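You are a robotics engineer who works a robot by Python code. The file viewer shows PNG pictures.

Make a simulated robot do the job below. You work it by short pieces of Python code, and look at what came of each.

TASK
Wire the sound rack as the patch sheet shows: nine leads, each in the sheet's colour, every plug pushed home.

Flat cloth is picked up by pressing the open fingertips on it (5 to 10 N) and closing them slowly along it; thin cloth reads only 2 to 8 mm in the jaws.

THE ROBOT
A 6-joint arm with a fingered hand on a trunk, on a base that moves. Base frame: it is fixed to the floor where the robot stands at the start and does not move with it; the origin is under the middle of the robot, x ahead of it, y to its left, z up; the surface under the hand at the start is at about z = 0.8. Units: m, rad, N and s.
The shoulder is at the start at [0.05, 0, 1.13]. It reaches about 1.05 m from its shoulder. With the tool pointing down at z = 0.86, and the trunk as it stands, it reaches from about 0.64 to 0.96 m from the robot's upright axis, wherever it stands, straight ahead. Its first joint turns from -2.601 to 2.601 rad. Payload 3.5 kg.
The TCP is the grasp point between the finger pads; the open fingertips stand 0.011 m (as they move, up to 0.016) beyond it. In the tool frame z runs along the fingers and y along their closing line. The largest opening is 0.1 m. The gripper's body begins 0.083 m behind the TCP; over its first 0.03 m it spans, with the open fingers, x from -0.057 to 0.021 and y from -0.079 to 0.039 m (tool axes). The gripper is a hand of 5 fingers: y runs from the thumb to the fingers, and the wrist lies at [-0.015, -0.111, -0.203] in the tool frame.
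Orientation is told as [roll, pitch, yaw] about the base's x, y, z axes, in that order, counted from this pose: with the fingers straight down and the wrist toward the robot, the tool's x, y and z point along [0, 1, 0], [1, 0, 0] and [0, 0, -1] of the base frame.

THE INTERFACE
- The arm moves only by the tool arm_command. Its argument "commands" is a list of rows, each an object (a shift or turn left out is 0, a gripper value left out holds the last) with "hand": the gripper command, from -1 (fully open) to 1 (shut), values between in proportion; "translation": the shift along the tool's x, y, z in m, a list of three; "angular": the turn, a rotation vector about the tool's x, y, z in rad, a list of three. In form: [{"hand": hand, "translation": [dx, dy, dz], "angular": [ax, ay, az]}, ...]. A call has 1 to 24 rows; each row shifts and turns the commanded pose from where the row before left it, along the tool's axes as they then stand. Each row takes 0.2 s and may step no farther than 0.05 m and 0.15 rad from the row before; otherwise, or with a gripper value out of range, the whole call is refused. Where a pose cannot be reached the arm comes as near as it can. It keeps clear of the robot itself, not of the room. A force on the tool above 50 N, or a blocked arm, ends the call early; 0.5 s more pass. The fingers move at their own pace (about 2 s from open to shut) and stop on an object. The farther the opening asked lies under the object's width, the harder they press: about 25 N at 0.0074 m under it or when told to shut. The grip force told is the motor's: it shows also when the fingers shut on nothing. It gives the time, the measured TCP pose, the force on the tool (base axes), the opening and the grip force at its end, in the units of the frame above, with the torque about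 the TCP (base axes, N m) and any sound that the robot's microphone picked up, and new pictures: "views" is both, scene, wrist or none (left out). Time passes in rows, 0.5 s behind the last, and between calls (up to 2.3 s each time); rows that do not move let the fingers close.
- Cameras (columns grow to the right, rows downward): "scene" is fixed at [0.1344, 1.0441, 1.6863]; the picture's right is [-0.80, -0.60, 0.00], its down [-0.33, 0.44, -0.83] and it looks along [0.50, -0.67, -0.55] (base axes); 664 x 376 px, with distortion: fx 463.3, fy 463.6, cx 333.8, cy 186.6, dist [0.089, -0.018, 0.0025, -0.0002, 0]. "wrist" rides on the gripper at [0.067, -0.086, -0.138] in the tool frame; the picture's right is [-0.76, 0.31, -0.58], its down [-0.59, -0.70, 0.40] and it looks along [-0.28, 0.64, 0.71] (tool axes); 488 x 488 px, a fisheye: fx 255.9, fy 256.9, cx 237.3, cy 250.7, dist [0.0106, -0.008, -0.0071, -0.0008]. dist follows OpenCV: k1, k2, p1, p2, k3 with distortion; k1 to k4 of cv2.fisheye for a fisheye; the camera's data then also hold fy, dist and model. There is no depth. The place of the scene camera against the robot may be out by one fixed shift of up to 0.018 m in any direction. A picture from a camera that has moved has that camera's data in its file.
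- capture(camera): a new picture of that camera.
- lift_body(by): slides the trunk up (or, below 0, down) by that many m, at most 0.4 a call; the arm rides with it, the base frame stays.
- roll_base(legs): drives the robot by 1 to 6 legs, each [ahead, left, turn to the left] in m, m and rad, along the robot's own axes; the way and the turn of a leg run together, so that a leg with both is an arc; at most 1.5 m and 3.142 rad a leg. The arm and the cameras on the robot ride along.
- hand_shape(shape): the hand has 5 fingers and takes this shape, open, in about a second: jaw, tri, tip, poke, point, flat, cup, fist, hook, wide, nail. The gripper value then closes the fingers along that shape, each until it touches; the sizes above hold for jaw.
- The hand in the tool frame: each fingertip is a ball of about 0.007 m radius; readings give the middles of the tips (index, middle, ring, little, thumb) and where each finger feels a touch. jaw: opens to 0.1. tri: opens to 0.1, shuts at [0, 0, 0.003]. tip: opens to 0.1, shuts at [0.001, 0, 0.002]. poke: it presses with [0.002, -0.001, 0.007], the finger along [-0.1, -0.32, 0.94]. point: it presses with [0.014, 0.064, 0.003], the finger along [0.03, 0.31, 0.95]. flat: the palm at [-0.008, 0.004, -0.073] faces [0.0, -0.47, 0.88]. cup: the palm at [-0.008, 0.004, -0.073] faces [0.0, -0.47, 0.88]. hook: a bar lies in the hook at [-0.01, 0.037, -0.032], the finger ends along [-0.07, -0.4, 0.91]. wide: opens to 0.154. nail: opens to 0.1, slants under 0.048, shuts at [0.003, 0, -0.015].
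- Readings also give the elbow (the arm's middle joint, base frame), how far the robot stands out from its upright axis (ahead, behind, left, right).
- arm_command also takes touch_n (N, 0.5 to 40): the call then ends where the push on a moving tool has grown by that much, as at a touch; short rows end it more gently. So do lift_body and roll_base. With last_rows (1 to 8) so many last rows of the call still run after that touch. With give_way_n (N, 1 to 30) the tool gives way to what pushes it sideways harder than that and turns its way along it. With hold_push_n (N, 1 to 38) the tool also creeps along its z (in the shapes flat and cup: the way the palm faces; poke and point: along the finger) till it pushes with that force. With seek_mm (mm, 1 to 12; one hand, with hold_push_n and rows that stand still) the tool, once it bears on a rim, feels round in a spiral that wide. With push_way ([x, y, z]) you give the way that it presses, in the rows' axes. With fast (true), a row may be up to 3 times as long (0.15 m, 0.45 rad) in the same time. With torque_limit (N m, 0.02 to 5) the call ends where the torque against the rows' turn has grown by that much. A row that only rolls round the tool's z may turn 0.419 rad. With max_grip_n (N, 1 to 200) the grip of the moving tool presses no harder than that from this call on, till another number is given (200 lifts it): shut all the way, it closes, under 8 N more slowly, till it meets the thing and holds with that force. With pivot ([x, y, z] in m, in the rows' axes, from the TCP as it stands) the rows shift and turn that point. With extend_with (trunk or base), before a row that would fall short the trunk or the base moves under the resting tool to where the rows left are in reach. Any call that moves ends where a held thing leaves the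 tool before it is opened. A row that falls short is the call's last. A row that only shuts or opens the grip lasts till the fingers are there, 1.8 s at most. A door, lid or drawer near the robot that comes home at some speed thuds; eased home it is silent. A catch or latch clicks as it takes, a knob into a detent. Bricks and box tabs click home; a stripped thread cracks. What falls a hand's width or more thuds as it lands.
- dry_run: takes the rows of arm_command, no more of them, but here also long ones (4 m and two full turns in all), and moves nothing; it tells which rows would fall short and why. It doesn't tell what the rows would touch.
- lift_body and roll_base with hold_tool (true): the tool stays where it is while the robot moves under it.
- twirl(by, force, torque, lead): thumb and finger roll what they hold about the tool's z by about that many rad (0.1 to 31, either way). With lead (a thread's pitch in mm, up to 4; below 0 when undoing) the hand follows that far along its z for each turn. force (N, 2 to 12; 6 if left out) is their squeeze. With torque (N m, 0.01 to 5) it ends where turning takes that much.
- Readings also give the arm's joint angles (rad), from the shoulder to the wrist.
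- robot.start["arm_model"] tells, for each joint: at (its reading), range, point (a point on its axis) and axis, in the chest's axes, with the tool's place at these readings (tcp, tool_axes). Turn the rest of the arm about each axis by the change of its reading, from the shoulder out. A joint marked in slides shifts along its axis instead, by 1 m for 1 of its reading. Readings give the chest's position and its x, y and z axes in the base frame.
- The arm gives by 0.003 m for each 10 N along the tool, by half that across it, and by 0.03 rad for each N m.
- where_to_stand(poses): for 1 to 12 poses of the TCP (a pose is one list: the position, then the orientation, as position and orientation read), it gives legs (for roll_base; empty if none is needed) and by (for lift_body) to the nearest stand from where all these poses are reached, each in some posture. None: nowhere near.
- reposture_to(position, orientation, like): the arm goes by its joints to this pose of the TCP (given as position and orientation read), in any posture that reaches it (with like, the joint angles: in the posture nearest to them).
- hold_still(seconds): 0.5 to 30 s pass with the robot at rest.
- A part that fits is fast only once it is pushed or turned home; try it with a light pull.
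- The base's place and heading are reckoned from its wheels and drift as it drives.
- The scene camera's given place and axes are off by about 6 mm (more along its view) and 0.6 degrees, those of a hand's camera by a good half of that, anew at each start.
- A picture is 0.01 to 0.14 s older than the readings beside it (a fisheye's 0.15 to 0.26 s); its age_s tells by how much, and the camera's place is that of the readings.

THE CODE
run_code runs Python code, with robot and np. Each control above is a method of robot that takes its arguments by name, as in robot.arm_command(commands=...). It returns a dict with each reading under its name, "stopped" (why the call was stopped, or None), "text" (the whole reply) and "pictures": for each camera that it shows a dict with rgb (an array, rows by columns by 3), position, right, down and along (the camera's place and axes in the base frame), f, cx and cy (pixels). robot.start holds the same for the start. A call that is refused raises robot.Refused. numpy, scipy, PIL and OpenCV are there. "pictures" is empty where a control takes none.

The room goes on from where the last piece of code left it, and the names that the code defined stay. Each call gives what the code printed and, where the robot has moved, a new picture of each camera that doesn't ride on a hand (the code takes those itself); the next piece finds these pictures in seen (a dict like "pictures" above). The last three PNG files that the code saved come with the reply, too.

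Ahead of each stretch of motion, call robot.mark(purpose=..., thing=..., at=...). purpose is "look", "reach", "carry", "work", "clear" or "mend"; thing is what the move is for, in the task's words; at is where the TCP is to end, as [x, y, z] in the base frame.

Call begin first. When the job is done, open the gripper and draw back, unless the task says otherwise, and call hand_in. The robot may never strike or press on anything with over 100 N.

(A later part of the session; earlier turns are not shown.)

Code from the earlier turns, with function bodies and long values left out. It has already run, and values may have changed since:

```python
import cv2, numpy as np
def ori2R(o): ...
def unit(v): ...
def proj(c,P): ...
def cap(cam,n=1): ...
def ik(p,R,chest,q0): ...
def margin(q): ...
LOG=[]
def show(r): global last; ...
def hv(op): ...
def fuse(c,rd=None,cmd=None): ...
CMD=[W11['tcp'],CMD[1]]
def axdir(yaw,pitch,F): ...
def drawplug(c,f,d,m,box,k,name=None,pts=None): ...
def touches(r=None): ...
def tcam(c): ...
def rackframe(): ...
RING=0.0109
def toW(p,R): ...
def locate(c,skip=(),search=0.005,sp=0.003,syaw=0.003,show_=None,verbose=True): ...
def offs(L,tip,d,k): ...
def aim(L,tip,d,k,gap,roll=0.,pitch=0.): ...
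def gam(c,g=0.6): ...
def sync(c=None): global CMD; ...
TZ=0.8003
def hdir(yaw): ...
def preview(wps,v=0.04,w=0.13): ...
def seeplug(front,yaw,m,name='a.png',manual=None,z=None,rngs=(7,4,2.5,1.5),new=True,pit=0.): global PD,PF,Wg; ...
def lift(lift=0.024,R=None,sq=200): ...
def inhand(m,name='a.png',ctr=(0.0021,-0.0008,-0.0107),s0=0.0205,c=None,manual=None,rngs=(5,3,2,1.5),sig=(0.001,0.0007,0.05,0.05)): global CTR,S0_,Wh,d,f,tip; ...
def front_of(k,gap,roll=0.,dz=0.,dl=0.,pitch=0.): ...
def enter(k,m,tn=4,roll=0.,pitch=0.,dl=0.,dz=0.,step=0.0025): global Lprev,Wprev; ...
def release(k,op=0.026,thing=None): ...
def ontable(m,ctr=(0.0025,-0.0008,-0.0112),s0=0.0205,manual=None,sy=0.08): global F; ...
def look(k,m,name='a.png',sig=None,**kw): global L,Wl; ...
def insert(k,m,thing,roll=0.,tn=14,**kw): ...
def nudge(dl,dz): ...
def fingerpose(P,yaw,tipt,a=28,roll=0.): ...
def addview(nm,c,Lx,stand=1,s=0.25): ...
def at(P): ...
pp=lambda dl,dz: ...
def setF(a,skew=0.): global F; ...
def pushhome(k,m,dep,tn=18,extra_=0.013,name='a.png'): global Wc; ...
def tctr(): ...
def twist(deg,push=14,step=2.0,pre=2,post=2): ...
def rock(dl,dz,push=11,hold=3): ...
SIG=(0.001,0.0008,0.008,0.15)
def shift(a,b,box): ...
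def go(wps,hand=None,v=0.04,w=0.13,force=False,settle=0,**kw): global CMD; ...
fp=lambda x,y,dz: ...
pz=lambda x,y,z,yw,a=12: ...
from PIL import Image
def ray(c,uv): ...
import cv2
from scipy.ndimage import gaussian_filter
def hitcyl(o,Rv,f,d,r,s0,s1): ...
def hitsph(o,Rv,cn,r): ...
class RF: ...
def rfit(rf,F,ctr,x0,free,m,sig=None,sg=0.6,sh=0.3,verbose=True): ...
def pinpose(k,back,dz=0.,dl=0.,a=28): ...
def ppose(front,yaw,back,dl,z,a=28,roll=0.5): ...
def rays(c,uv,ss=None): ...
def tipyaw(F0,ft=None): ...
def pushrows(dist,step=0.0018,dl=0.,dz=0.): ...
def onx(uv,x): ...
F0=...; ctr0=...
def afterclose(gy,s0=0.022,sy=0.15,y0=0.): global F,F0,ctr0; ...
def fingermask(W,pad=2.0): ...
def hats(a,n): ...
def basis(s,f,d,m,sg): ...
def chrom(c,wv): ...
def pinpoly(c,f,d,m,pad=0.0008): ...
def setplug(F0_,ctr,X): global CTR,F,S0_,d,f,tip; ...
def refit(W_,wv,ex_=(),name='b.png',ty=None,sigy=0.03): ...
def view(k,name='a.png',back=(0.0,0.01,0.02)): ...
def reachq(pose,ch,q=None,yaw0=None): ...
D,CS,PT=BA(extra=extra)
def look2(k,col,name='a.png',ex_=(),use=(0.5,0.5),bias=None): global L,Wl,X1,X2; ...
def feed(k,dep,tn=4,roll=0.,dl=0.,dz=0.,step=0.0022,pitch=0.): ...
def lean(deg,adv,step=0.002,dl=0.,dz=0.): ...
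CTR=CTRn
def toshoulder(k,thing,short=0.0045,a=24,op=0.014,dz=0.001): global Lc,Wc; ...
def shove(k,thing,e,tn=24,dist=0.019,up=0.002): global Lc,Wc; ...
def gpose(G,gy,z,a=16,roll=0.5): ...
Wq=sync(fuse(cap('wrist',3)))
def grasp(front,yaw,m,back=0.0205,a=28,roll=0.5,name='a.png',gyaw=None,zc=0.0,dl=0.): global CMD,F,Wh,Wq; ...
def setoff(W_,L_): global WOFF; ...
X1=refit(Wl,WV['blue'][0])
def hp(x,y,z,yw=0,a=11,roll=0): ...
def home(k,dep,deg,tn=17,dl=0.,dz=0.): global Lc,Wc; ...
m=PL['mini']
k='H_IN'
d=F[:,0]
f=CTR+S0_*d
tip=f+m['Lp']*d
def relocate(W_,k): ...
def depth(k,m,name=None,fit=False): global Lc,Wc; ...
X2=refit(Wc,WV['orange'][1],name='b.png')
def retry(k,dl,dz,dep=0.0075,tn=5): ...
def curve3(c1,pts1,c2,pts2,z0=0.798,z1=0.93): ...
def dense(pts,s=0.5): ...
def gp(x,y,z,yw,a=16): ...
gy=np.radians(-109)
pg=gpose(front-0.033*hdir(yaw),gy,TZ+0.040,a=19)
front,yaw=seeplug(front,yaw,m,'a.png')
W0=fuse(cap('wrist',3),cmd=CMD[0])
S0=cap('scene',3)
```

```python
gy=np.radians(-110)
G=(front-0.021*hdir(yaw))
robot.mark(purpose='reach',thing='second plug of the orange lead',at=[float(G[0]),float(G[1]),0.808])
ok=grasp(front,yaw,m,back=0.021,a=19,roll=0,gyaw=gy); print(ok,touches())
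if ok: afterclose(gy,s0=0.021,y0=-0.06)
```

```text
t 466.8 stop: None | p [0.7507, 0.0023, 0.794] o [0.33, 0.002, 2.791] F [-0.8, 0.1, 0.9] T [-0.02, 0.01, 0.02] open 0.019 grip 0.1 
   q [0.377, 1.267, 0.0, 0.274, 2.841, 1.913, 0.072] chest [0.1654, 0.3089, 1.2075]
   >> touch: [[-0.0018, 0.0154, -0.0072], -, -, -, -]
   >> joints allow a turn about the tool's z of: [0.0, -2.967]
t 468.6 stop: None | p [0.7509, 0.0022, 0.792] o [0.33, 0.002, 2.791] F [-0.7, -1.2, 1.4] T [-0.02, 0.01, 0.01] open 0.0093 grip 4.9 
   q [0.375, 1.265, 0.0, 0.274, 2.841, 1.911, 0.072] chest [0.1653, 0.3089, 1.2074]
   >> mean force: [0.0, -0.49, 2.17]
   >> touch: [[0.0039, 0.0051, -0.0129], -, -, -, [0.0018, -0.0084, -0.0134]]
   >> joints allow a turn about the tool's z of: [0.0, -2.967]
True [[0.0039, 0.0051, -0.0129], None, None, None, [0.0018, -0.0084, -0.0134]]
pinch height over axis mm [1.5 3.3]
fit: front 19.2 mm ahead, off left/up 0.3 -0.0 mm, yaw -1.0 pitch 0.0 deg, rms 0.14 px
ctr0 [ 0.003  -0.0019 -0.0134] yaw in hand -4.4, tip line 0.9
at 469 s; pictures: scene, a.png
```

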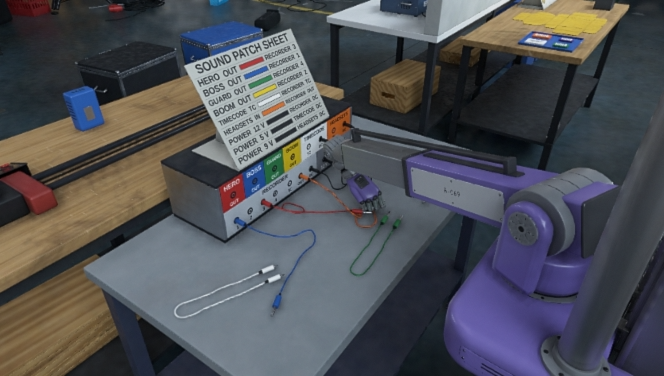

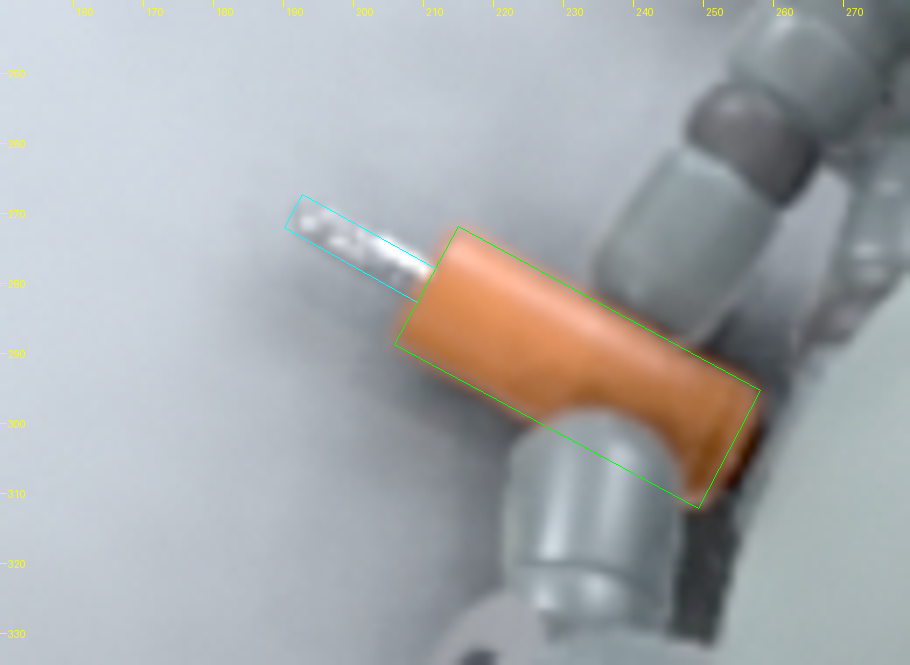

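```python
prev=None
for i,r in enumerate(LOG):
    t=touches(r)
    on=t[0] is not None and t[4] is not None and r['opening']>0.006
    if on and not prev and r['position'][2]<0.803:
        R=ori2R(r['orientation']); ft=np.array(r['fingertips']); hz=(np.array(r['position'])+ft[[0,4]]@R.T)[:,2]-TZ
        print(i,r['time'],'open',r['opening'],'grip',r['finger_force'],'tipz',(hz*1e3).round(1),t[0],t[4],'tilt',round(np.degrees(r['orientation'][0]),1))
    prev=on
print(last['fingertips'])
wps=[hp(0.752,0.012,0.83,-108,19),hp(0.79,0.0,0.90,-70,19),hp(0.87,-0.06,0.945,-25,19),front_of(k,0.03,dz=0.002),front_of(k,0.008)]
preview(wps)
for w_ in wps: print(w_[0], np.linalg.norm(toW(*w_)[0]+toW(*w_)[1]@CTR-PT['R_OUT']))
```

```text
13 26.0 open 0.0066 grip 4.5 tipz [8.5 7.6] [0.0034, 0.0063, -0.0147] [0.0024, -0.0058, -0.0131] tilt 27.9
63 139.3 open 0.0064 grip 5.4 tipz [8.4 8.9] [0.0023, 0.0066, -0.0148] [0.005, -0.0078, -0.011] tilt 26.6
67 147.9 open 0.0069 grip 5.2 tipz [9.1 9. ] [0.0027, 0.0055, -0.0145] [0.0041, -0.0089, -0.0107] tilt 27.2
140 296.3 open 0.0067 grip 4.8 tipz [8.2 8. ] [0.0028, 0.0064, -0.0143] [0.0062, -0.0069, -0.011] tilt 21.3
154 326.7 open 0.0076 grip 4.7 tipz [11.5 13.4] [0.0028, 0.0057, -0.0131] [0.001, -0.0064, -0.01] tilt 20.9
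157 331.2 open 0.0102 grip 2.8 tipz [7.4 8.5] [0.0033, 0.0083, -0.0131] [0.0021, -0.0066, -0.0151] tilt 19.8
182 388.5 open 0.0087 grip 4.5 tipz [10.3  9.6] [0.0029, 0.007, -0.0147] [0.005, -0.0087, -0.0127] tilt 16.0
213 468.6 open 0.0093 grip 4.9 tipz [6.9 8.6] [0.0039, 0.0051, -0.0129] [0.0018, -0.0084, -0.0134] tilt 18.9
[[0.0037, 0.0107, -0.0148], [-0.0093, -0.0129, -0.0343], [-0.0242, -0.016, -0.0422], [-0.0335, -0.0161, -0.0499], [0.0039, -0.0145, -0.0165]]
rows 18 margins [2.1042 0.6192 0.0631 0.0378 0.0807 1.1833] jump 0.15 q [ 0.4543  1.4425  0.      0.2644  2.6406  0.8888 -1.8111] {'wrist': 0.074, 'base': 0.082, 'cam': 0.049, 'fore': 0.132, 'palm': 0.043, 'kn': 0.065}
[0.7489 0.0059 0.8164] 0.261938854492856
[ 0.7879 -0.0074  0.8864] 0.23359308765065387
[ 0.8695 -0.0678  0.9314] 0.2149948276642786
[ 0.9471 -0.1179  0.9274] 0.2178017096971725
[ 0.9691 -0.1173  0.9254] 0.2116266601123898
at 469 s; pictures: none, as the robot has not moved
```

```python
wps=[hp(0.752,0.012,0.84,-108,19),hp(0.78,0.01,0.92,-75,19),hp(0.86,-0.05,0.96,-28,19),front_of(k,0.03,dz=0.003),front_of(k,0.007)]
preview(wps)
robot.mark(purpose='carry',thing='second plug of the orange lead to HEADSETS IN',at=[float(x) for x in wps[-1][0]])
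go(wps,hand=1.0,max_grip_n=10,settle=2,v=0.035)
print(touches(), last['fingertips'])
e=look2(k,'orange'); print(X1,X2)
```

```text
rows 18 margins [2.1045 0.6223 0.0639 0.0332 0.069  1.1828] jump 0.15 q [ 0.4537  1.4426  0.      0.2653  2.6403  0.8893 -1.8105] {'wrist': 0.076, 'base': 0.081, 'cam': 0.048, 'fore': 0.134, 'palm': 0.042, 'kn': 0.064}
t 473.4 stop: None | p [0.9719, -0.118, 0.9239] o [0.329, 0.004, -1.464] F [-0.2, 0.2, 0.0] T [-0.02, 0.01, 0.02] open 0.0057 grip 4.6 
   q [0.447, 1.442, 0.0, 0.267, 2.644, 0.888, -1.815] chest [0.1656, 0.3109, 1.2076]
   >> mean force: [-0.04, -0.03, -0.47]
   >> touch: [[0.0042, 0.0061, -0.0127], -, -, -, [0.0018, -0.006, -0.0146]]
   >> joints allow a turn about the tool's z of: [0.698, -0.349]
[[0.0042, 0.0061, -0.0127], None, None, None, [0.0018, -0.006, -0.0146]] [[0.0037, 0.0107, -0.0148], [-0.0086, -0.0154, -0.0476], [-0.0227, -0.0191, -0.0539], [-0.032, -0.0164, -0.0604], [0.0039, -0.0106, -0.0155]]
locate ['H_IN'] shift mm [1.3 0.4 0. ] rot deg [ 0.   -0.    0.01] max res px 0.01
fit: front 19.9 mm ahead, off left/up 0.5 0.9 mm, yaw 0.1 pitch 6.1 deg, rms 0.70 px
s 20.4 left 0.5 up 1.3 yaw -3.6±0.9 pitch 3.6±1.4 r 6.91 L 31.30 sg 1.19 sh 0.30 Lp 14.00 rp 1.75 rms 7.63
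s 19.6 left 0.1 up 1.2 yaw -3.2±0.2 pitch 2.8±0.2 r 6.84 L 30.76 sg 1.49 sh 0.30 Lp 14.00 rp 1.75 rms 2.26
tip line 0.2
pin vs H_IN: gap 3.4 left -0.4 up 1.5 mm; axis yaw 1.2 pitch 3.2 deg
[ 0.0204  0.0005  0.0013 -0.0626  0.0636  0.0069  0.0313  1.192   0.3     0.014   0.0018] [ 0.0196  0.0001  0.0012 -0.0558  0.0491  0.0068  0.0308  1.4925  0.3     0.014   0.0018]
at 473 s; pictures: scene, b.png, a.png
```

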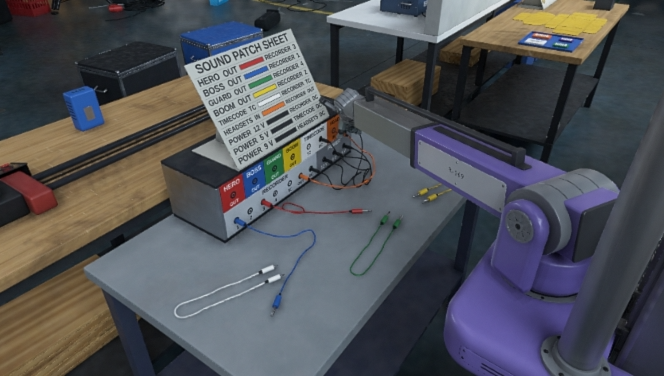

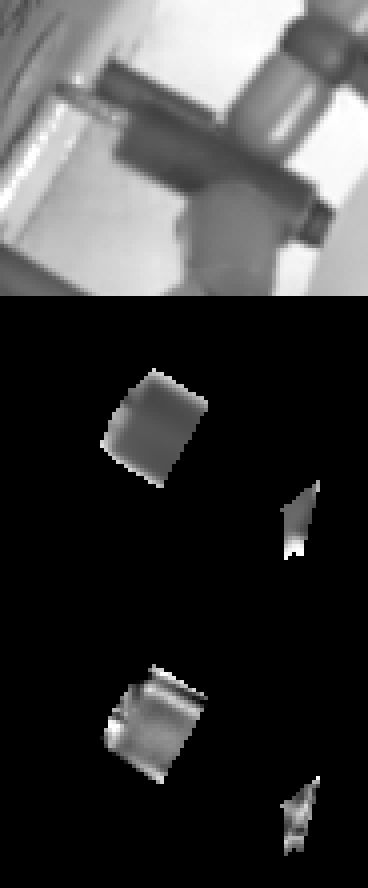

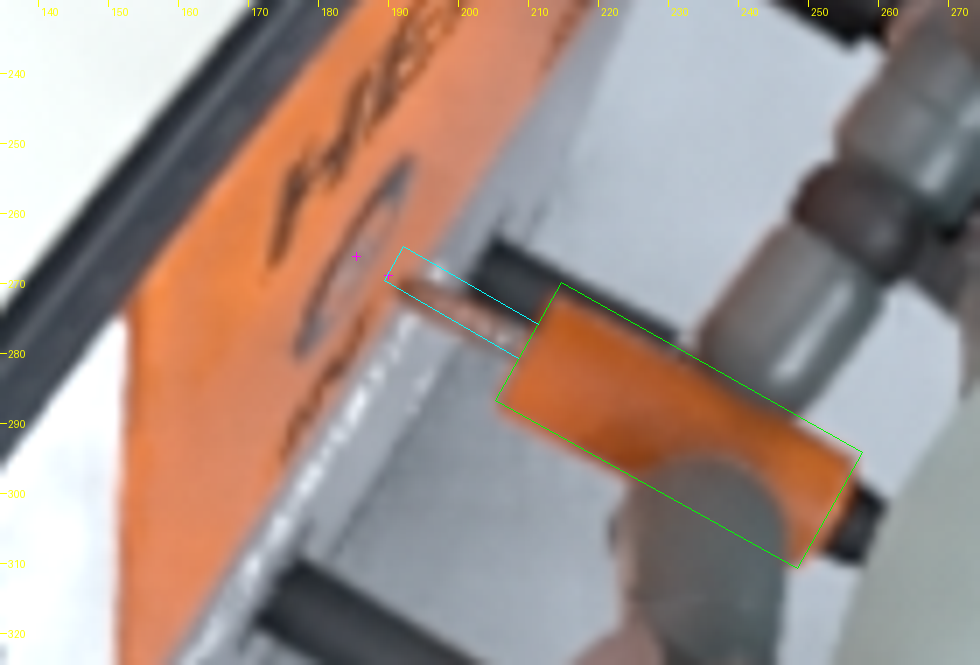

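```python
print(SIG)
Wl2=fuse(cap('wrist',10),cmd=CMD[0])
def zoom(c,box,k=8):
    a=np.clip(c['rgb'],0,255).astype(np.uint8); return np.array(Image.fromarray(a).crop(box).resize(((box[2]-box[0])*k,(box[3]-box[1])*k),Image.BICUBIC))
box=(170,245,270,325)
A=zoom(gam(Wq),box,6); B=zoom(gam(Wl2,0.7),box,6)
def sat(c):
    r=c['rgb']; s=(r[...,0]-r[...,2])/(r[...,0]+r[...,2]+10); return {'rgb':np.repeat((s*300)[...,None],3,2)}
Image.fromarray(np.vstack([np.hstack([A,B]),np.hstack([zoom(sat(Wq),box,6),zoom(sat(Wl2),box,6)])])).save('a.png')
```

```text
(0.001, 0.0008, 0.008, 0.15)
at 473 s; pictures: a.png
```

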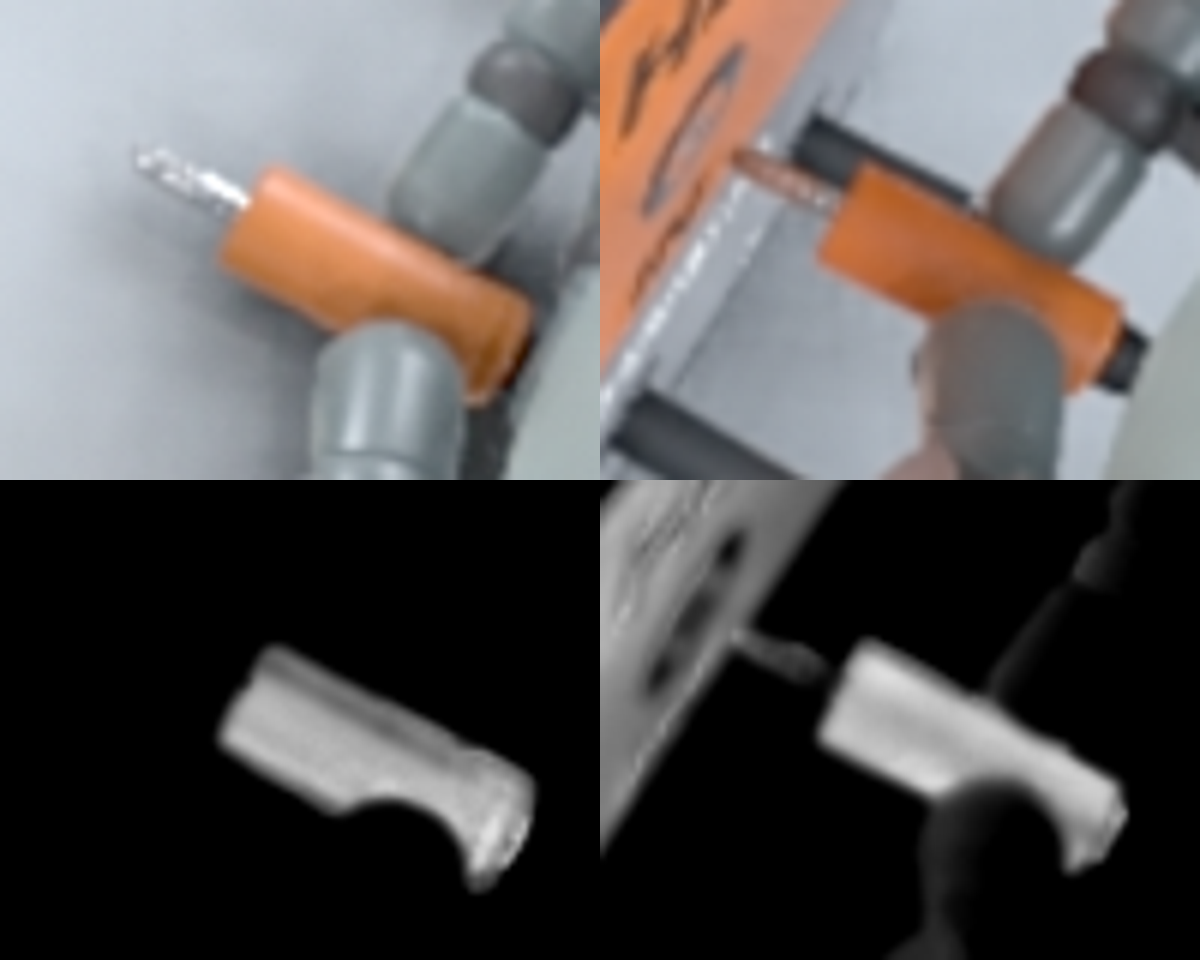

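```python
Wl3=fuse(cap('wrist',20),cmd=CMD[0])
Image.fromarray(zoom(gam(Wl3,0.8),(180,255,270,320),13)).save('a.png')
```

```text
at 473 s; pictures: a.png
```

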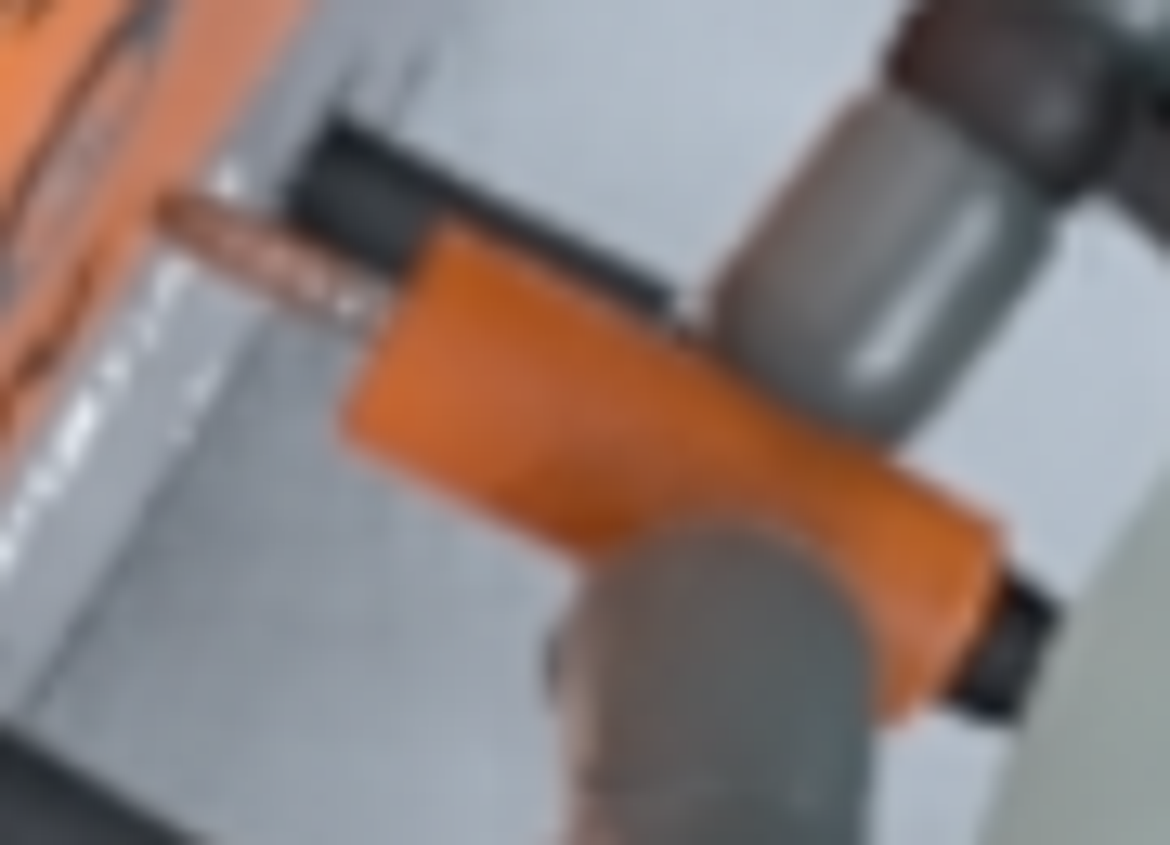

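```python
class PF_:
    """patchwise rendered fit: each patch has its own linear background and body shading"""
    def __init__(s,c,m,f0,d0,patches,ss=5,band=3):
        s.r=RF(c,m,f0,d0,ss=ss,pad=band); r=s.r; x0,y0,x1,y1=r.box; s.P=[]
        from scipy.ndimage import binary_erosion as ero
        B,M=r.basis(f0,d0,m,0.7); body=B[...,9:14].sum(-1)+B[...,18]; inner=ero(body>0.5,iterations=band)
        for poly in patches:
            mk=np.zeros((r.valid.shape[0]*8,r.valid.shape[1]*8),np.uint8); cv2.fillPoly(mk,[np.round((np.array(poly,float)-[x0,y0]+0.5)*8).astype(np.int32)],1)
            s.P.append((mk[4::8,4::8]>0)&r.valid&~inner)
    def model(s,f,d,m,sg,sh):
        r=s.r; B,_=r.basis(f,d,m,sg); B=B+sh*(B-gaussian_filter(B,(1.2,1.2,0),mode='nearest'))
        bg=B[...,0]; bo=B[...,9:14].sum(-1)+B[...,18]; pin=B[...,19:24]; boot=B[...,-1]; out=[]
        for v in s.P:
            u=(r.U[v]-r.U[v].mean())/10; w=(r.V[v]-r.V[v].mean())/10
            A=np.c_[bg[v],bg[v]*u,bg[v]*w,bo[v],bo[v]*u,bo[v]*w,pin[v],boot[v]]; y=r.I[v]
            lam=np.diag([1e-6,0.03,0.03,1e-6,0.03,0.03]+[1e-4]*6); co=np.linalg.solve(A.T@A+lam,A.T@y); out.append(A@co)
        return out
    def res(s,f,d,m,sg=0.6,sh=0.3):
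        return np.concatenate([a-s.r.I[v] for a,v in zip(s.model(f,d,m,sg,sh),s.P)])
    def showfit(s,f,d,m,sg,sh,name,k=8):
        r=s.r; Y=np.zeros_like(r.I); V=np.zeros(r.I.shape,bool)
        for a,v in zip(s.model(f,d,m,sg,sh),s.P): Y[v]=a; V|=v
        im=np.vstack([r.I*1.3,Y*1.3,(128+6*(r.I-Y))*V]); Image.fromarray(np.clip(im,0,255).astype(np.uint8)).resize((im.shape[1]*k,im.shape[0]*k),Image.NEAREST).save(name)
Z=lambda pts:[(180+x/13-0.5,255+y/13-0.5) for x,y in pts]
patches=[Z([(375,250),(395,180),(640,300),(625,350),(470,280),(435,305)]),
 Z([(320,365),(400,380),(400,410),(590,520),(550,590),(295,450)]),
 Z([(925,430),(1040,490),(1040,555),(1010,555),(960,560),(890,490)]),
 Z([(965,560),(1010,580),(1025,600),(985,690),(950,690),(910,660)]),
 Z([(890,680),(935,700),(950,735),(915,765),(892,750)])]
tc=tcam(Wl3); pf=PF_(tc,m,f,d,patches)
for p0,y0_ in ((0,-0.07),(0.12,0.0),(-0.12,-0.14)):
    X,U_=rfit(pf,F0,ctr0,[0.0195,0.0,0.0005,y0_,p0],[0,1,2,3,4,7],m,sig={1:0.0007,2:0.0007},sg=1.0,sh=0.3)
pf.showfit(*U_,'a.png',6)
# the same on the table picture, for the bias
pt=[Z([(420,240),(430,170),(700,290),(680,370),(470,290),(450,310)]),Z([(320,375),(400,390),(400,420),(590,530),(550,600),(295,460)])]
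pq=PF_(tcam(Wq),m,f,d,pt)
X,U_=rfit(pq,F0,ctr0,[0.0195,0.0,0.0,-0.07,0],[0,1,2,3,4,7],m,sig={1:0.0007,2:0.0002},sg=1.0,sh=0.3)
```

```text
s 20.2 left -0.1 up -0.2 yaw -2.4±1.3 pitch 3.1±2.0 r 6.10 L 31.50 sg 0.78 sh 0.30 Lp 14.00 rp 1.75 rms 3.04
s 20.1 left -0.3 up -0.6 yaw -3.0±0.7 pitch 3.2±1.2 r 6.10 L 31.50 sg 0.76 sh 0.30 Lp 14.00 rp 1.75 rms 3.01
s 20.1 left 0.1 up 0.1 yaw -4.0±0.8 pitch 0.9±1.3 r 6.10 L 31.50 sg 0.79 sh 0.30 Lp 14.00 rp 1.75 rms 3.05
s 18.9 left 0.9 up -0.0 yaw -1.4±2.7 pitch 10.0±3.8 r 6.10 L 31.50 sg 0.60 sh 0.30 Lp 14.00 rp 1.75 rms 2.22
at 473 s; pictures: a.png
```

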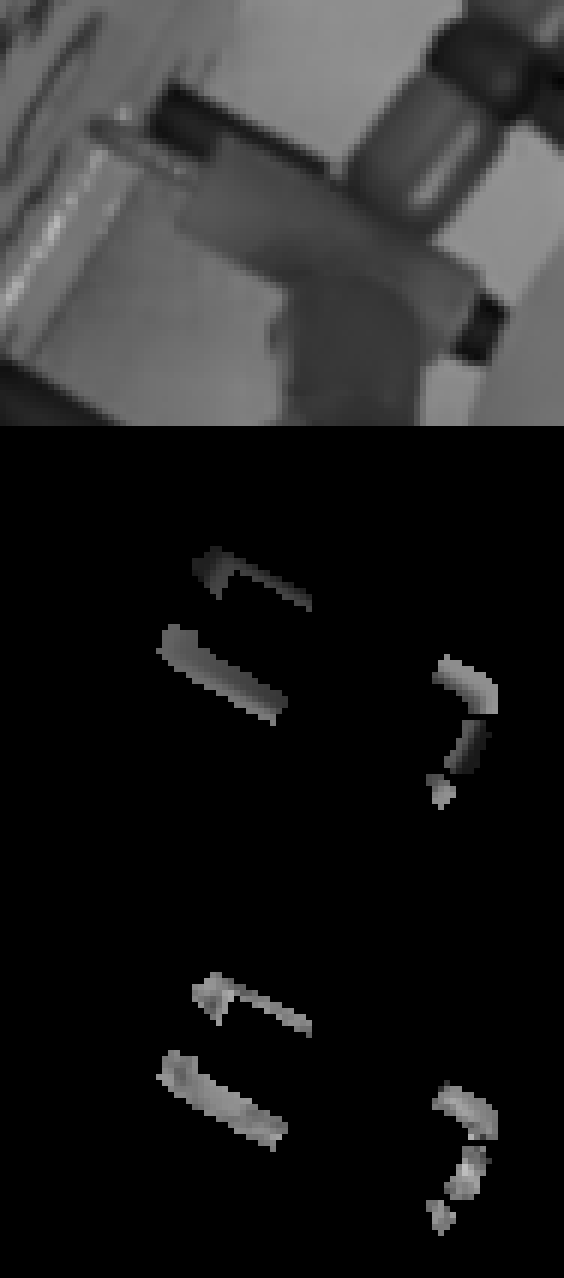

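```python
Xn=np.array([0.0201,-0.0001,-0.0002,np.radians(-3.1),np.radians(2.3)])
setplug(F0,ctr0,Xn); L=locate(Wl3); e=offs(L,tip,d,k)
drawplug(gam(L,0.8),L['tcp']+L['R']@f,L['R']@d,m,(165,245,275,325),9,'b.png',proj(L,[PT[k],PT[k]+(e@rackframe()[0])*rackframe()[0]]))
robot.mark(purpose='work',thing='second plug of the orange lead into HEADSETS IN',at=[float(x) for x in front_of(k,-0.014)[0]])
dep=feed(k,0.007,tn=2.2,step=0.0016); print(dep,touches()); view(k)
```

```text
locate ['H_IN'] shift mm [ 1.2  0.5 -0. ] rot deg [ 0.   -0.    0.01] max res px 0.01
pin vs H_IN: gap 3.4 left -0.5 up -0.5 mm; axis yaw 1.4 pitch 2.2 deg
t 475.4 stop: stopped in row 7: the force on the tool changed by as much as was asked; the commanded pose now lies on the row's line, as far along as the tool got | p [0.9751, -0.1168, 0.9253] o [0.286, 0.001, -1.487] F [0.5, 0.1, 0.3] T [0.0, -0.02, 0.03] open 0.005 grip 5.8 
   q [0.433, 1.45, 0.0, 0.276, 2.615, 0.944, -1.798] chest [0.1656, 0.311, 1.2076]
   >> touch: [[0.004, 0.006, -0.0128], -, -, -, [0.0029, -0.0052, -0.0123]]
   >> joints allow a turn about the tool's z of: [0.524, -0.524]
   >> stopped in row 7: the force on the tool changed by as much as was asked; the commanded pose now lies on the row's line, as far along as the tool got
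no sockets
pin vs H_IN: gap -1.3 left 0.1 up 0.1 mm; axis yaw 0.1 pitch -0.2 deg
0.0012566063859378992 [[0.004, 0.006, -0.0128], None, None, None, [0.0029, -0.0052, -0.0123]]
at 475 s; pictures: scene, b.png, a.png
```

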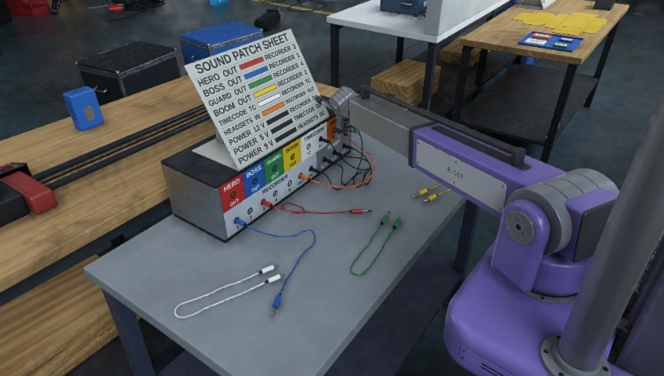

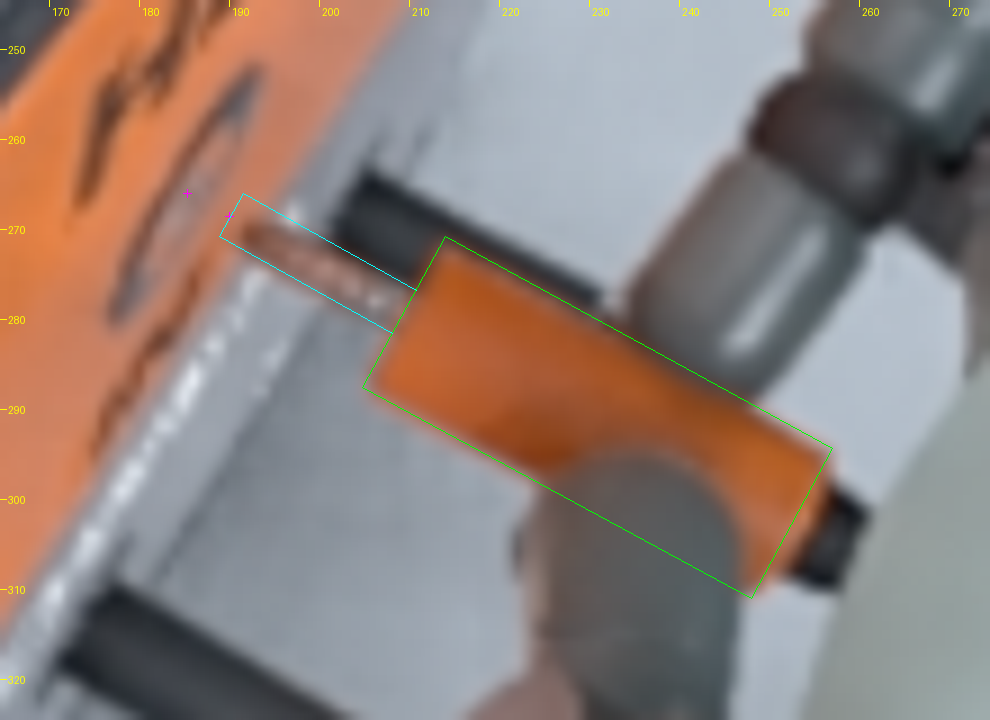

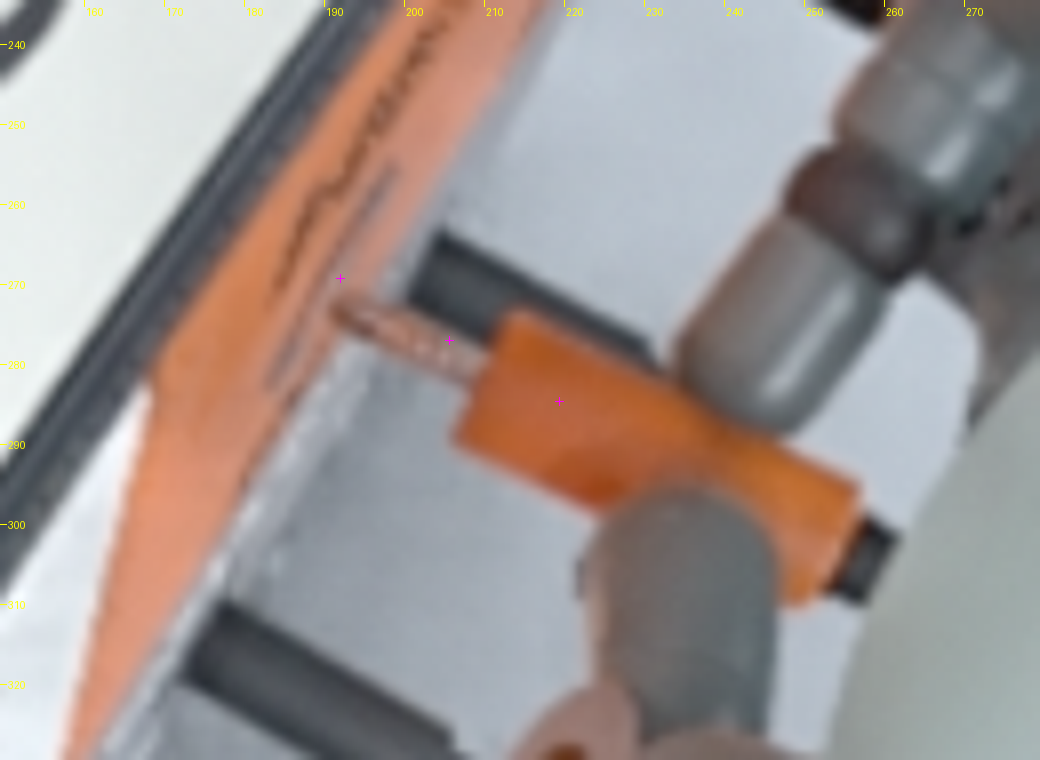

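```python
W4=fuse(cap('wrist',20),cmd=CMD[0])
Image.fromarray(zoom(gam(W4,0.8),(180,255,270,320),13)).save('a.png')
def lin(c,g=2.2):
    c=dict(c); c['rgb']=255*(np.clip(c['rgb'],0,255)/255)**g*2; return c
p4=[Z([(375,270),(400,190),(640,315),(625,360),(470,300),(435,325)]),
 Z([(320,385),(400,400),(400,430),(590,530),(550,600),(295,470)]),
 Z([(935,425),(1050,480),(1050,545),(1020,548),(970,555),(900,490)]),
 Z([(975,555),(1020,575),(1035,595),(995,685),(960,685),(920,655)]),
 Z([(890,670),(945,692),(960,730),(925,760),(895,745)])]
for nm,W_,pp,st_ in (('before',Wl3,patches,(-0.06,0.02)),('after',W4,p4,(-0.06,-0.1))):
  for g_ in (1.0,2.2):
    tc=tcam(lin(W_,g_)) if g_>1 else tcam(W_)
    dd=axdir(st_[0],st_[1],F0); pf=PF_(tc,m,ctr0+0.020*dd,dd,pp); print(nm,g_,end=' ')
    X,U_=rfit(pf,F0,ctr0,[0.020,0.0,0.0,*st_],[0,1,2,3,4,7],m,sig={1:0.0005,2:0.0007},sg=0.8,sh=0.3)
pf.showfit(*U_,'b.png',6); print(RING,last['fingertips'])
```

```text
before 1.0 s 20.1 left -0.3 up -0.4 yaw -2.8±0.9 pitch 2.3±1.3 r 6.10 L 31.50 sg 0.77 sh 0.30 Lp 14.00 rp 1.75 rms 2.93
before 2.2 s 19.9 left -0.4 up -0.9 yaw -3.3±0.8 pitch 1.1±1.2 r 6.10 L 31.50 sg 0.69 sh 0.30 Lp 14.00 rp 1.75 rms 2.90
after 1.0 s 19.6 left -0.1 up -1.1 yaw -1.9±0.7 pitch 0.8±1.3 r 6.10 L 31.50 sg 0.78 sh 0.30 Lp 14.00 rp 1.75 rms 2.75
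after 2.2 s 19.5 left -0.3 up -1.5 yaw -2.4±0.5 pitch -0.6±0.8 r 6.10 L 31.50 sg 0.75 sh 0.30 Lp 14.00 rp 1.75 rms 2.25
0.0109 [[0.0046, 0.0108, -0.0147], [-0.0086, -0.0154, -0.0476], [-0.0227, -0.0191, -0.0539], [-0.032, -0.0164, -0.0604], [0.003, -0.0117, -0.0143]]
at 475 s; pictures: a.png, b.png
```

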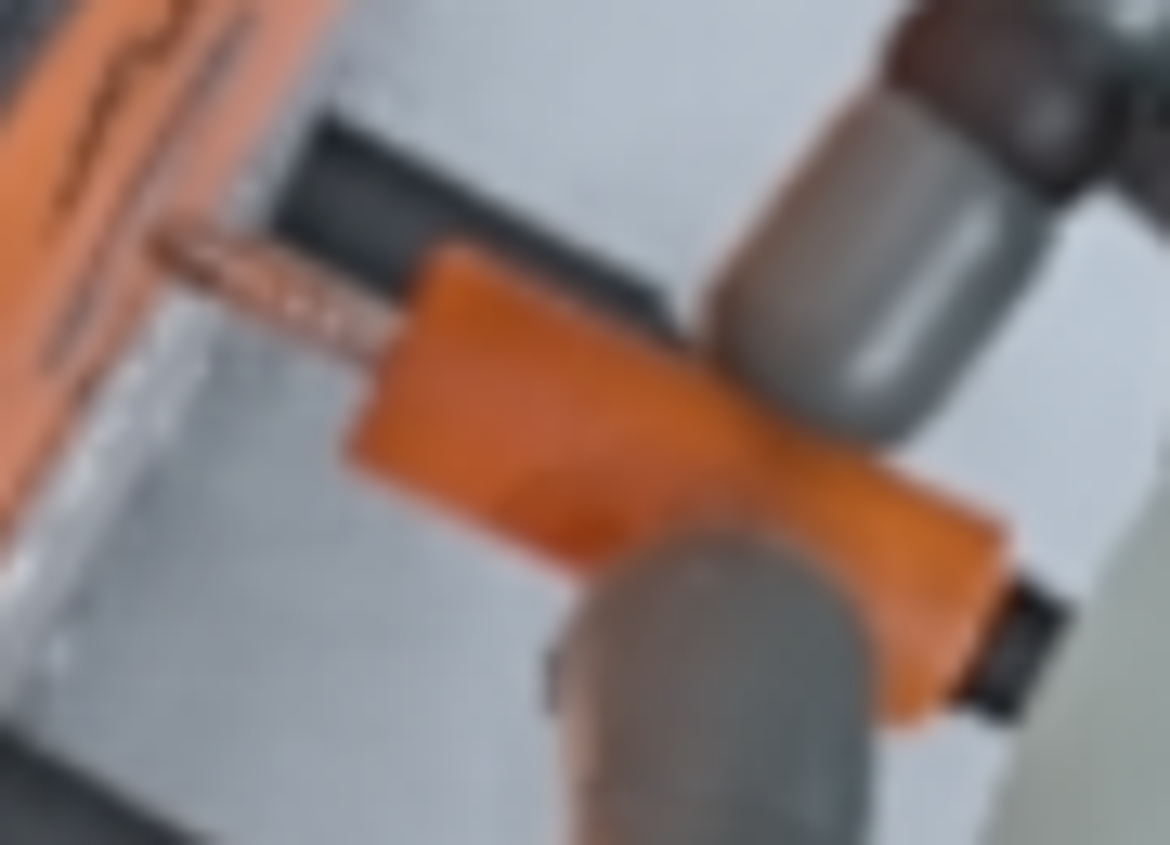

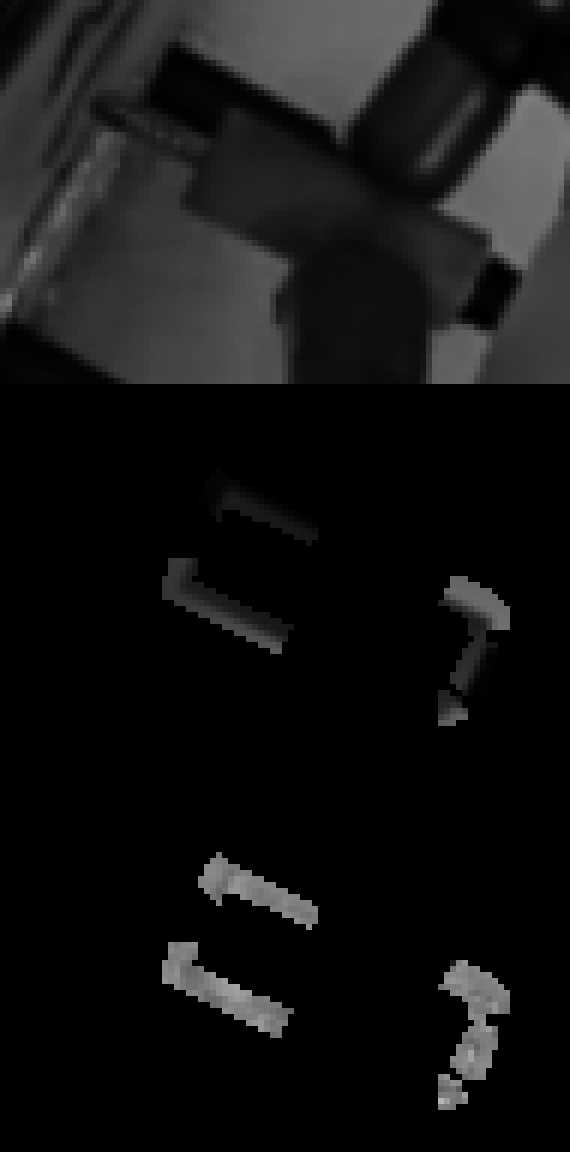

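```python
Xn=np.array([0.0195,-0.0003,-0.0015,np.radians(-2.6),np.radians(-1.0)])
setplug(F0,ctr0,Xn); L4=relocate(W4,k); e=offs(L4,tip,d,k); n,l=rackframe()
t_=np.linspace(0,2*np.pi,16,endpoint=False); ringP=PT[k]+RING*(np.outer(np.cos(t_),l)+np.outer(np.sin(t_),[0,0,1]))
drawplug(gam(L4,0.8),L4['tcp']+L4['R']@f,L4['R']@d,m,(175,248,235,298),18,'a.png',proj(L4,np.r_[ringP,[PT[k]]]))
print(proj(L4,[PT[k],L4['tcp']+L4['R']@tip]), unit(L4['position']-PT[k])@np.array([n,l,[0,0,1]]).T)
```

```text
no sockets
pin vs H_IN: gap -0.5 left 0.2 up -3.1 mm; axis yaw 0.6 pitch -3.5 deg
[[192.0158 269.2942]
 [190.1857 271.5031]] [-0.0818  0.5232  0.8483]
at 475 s; pictures: a.png
```

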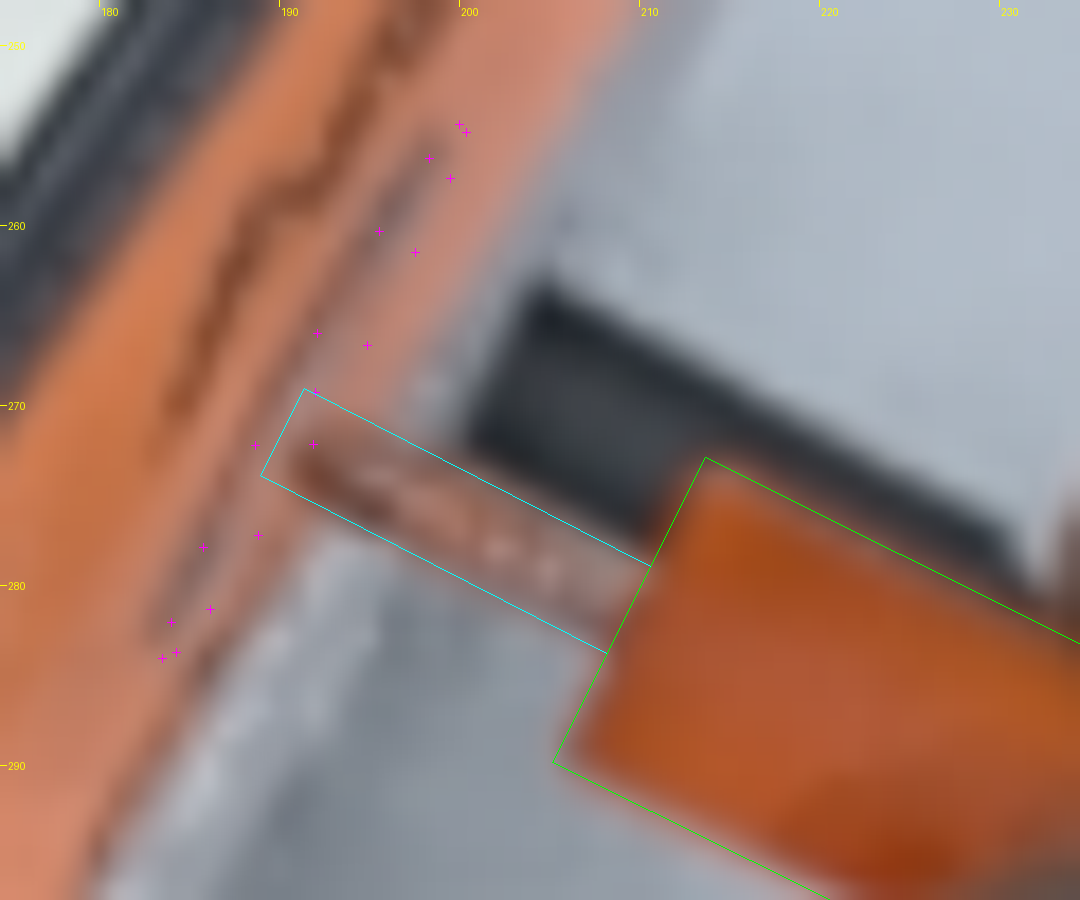

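```python
L=L4; Wl=W4
robot.mark(purpose='mend',thing='second plug of the orange lead: line it up with HEADSETS IN',at=[float(x) for x in aim(L,tip,d,k,0.002)[0]])
a1=aim(L,tip,d,k,0.002); a1=(a1[0]+0.0003*l+[0,0,0.0005],a1[1])
go([(CMD[0]-0.0015*n,CMD[1]),a1],v=0.003,w=0.04,settle=2)
W5=fuse(cap('wrist',20),cmd=CMD[0]); L5=locate(W5)
Image.fromarray(zoom(gam(W5,0.8),(180,255,270,320),13)).save('b.png')
e=offs(L5,tip,d,k)
drawplug(gam(L5,0.8),L5['tcp']+L5['R']@f,L5['R']@d,m,(170,245,235,298),16,'a.png',proj(L5,np.r_[ringP,[PT[k]]]))
```

```text
t 476.7 stop: None | p [0.9736, -0.1174, 0.9273] o [0.342, 0.0, -1.498] F [0.1, 0.6, 1.7] T [0.0, 0.02, -0.01] open 0.0051 grip 5.3 
   q [0.438, 1.443, 0.0, 0.265, 2.621, 0.897, -1.761] chest [0.1656, 0.311, 1.2076]
   >> mean force: [-0.44, 0.55, -0.4]
   >> touch: [[0.0043, 0.0067, -0.0129], -, -, -, [0.0045, -0.0066, -0.0114]]
   >> joints allow a turn about the tool's z of: [0.698, -0.349]
locate ['H_IN'] shift mm [ 0.4  0.4 -0. ] rot deg [ 0. -0.  0.] max res px 0.0
pin vs H_IN: gap 2.5 left 0.2 up 0.5 mm; axis yaw -0.0 pitch -0.3 deg
at 477 s; pictures: scene, b.png, a.png
```

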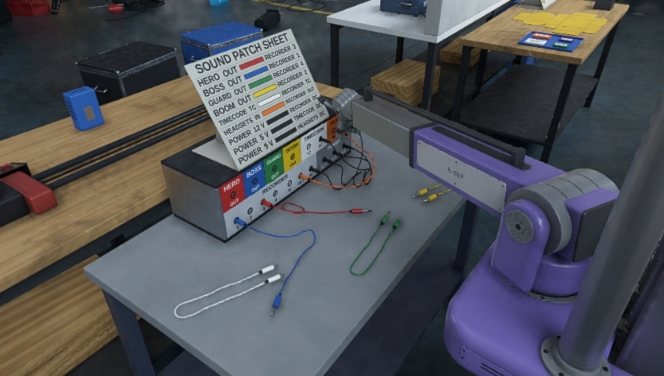

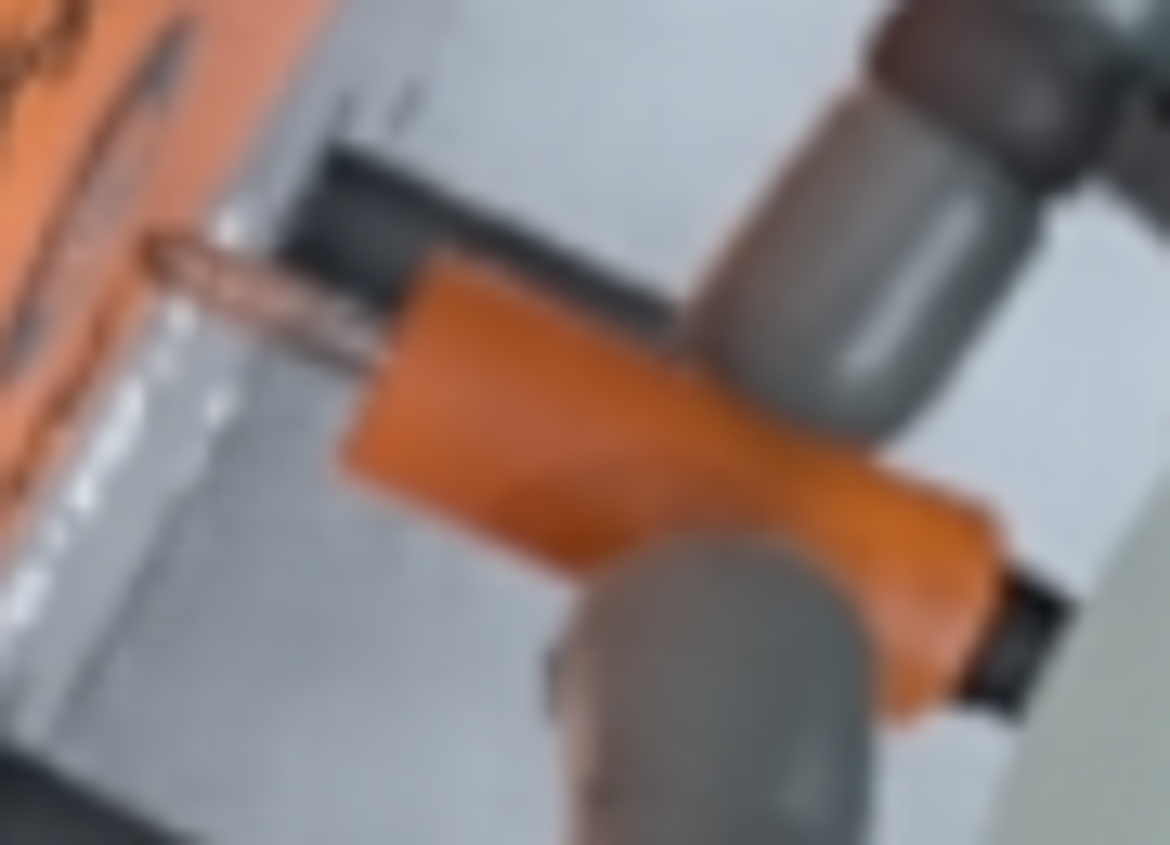

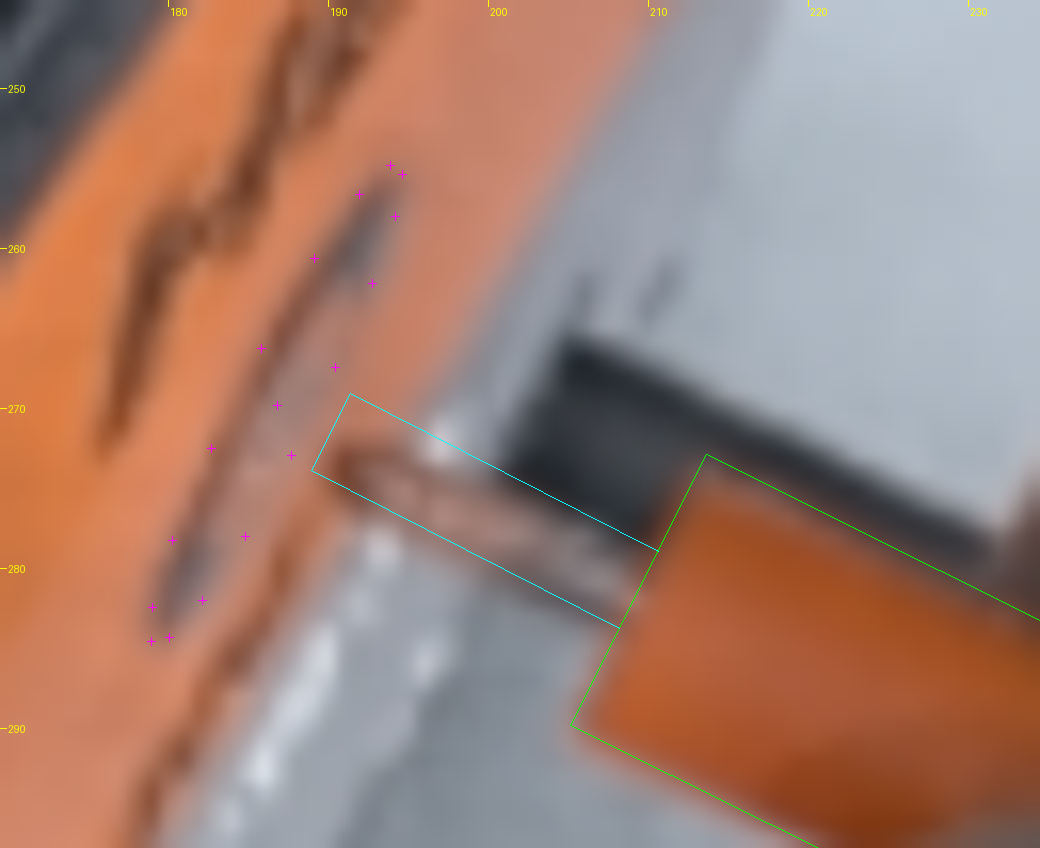

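```python
p5=[Z([(370,280),(395,205),(640,325),(625,370),(470,315),(430,335)]),
 Z([(315,395),(395,410),(400,440),(590,540),(550,610),(290,480)]),
 Z([(915,420),(1045,470),(1045,540),(1015,543),(970,555),(890,490)]),
 Z([(975,552),(1020,572),(1035,592),(1000,680),(965,682),(920,655)]),
 Z([(890,668),(948,690),(962,728),(925,758),(895,745)])]
for g_ in (1.0,2.2):
    tc=tcam(lin(W5,g_)) if g_>1 else tcam(W5)
    st_=(-0.03,-0.04); dd=axdir(st_[0],st_[1],F0); pf=PF_(tc,m,ctr0+0.020*dd+F0@[0,0,-0.001],dd,p5); print(g_,end=' ')
    X,U_=rfit(pf,F0,ctr0,[0.020,-0.0002,-0.001,*st_],[0,1,2,3,4,7],m,sig={1:0.0005,2:0.0007},sg=0.8,sh=0.3)
    print('   tip left %.1f up %.1f'%((X[1]+0.034*X[3])*1e3,(X[2]+0.034*X[4])*1e3))
print(last['fingertips'],np.degrees(tipyaw(F0)))
W6=fuse(cap('wrist',10),cmd=CMD[0]); print(np.abs(W6['rgb']-W5['rgb'])[265:315,200:260].mean())
```

```text
1.0 s 19.7 left -0.7 up -2.2 yaw 1.0±0.6 pitch 3.6±1.0 r 6.10 L 31.50 sg 0.86 sh 0.30 Lp 14.00 rp 1.75 rms 2.74
   tip left -0.1 up -0.1
2.2 s 19.8 left -0.3 up -1.7 yaw 0.9±0.7 pitch 1.9±1.0 r 6.10 L 31.50 sg 0.78 sh 0.30 Lp 14.00 rp 1.75 rms 2.52
   tip left 0.2 up -0.6
[[0.0046, 0.0108, -0.0147], [-0.0084, -0.0157, -0.0454], [-0.0231, -0.0184, -0.0536], [-0.0319, -0.0168, -0.06], [0.003, -0.0117, -0.0143]] 3.620048593349426
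0.6698222222222222
at 477 s; pictures: none, as the robot has not moved
```

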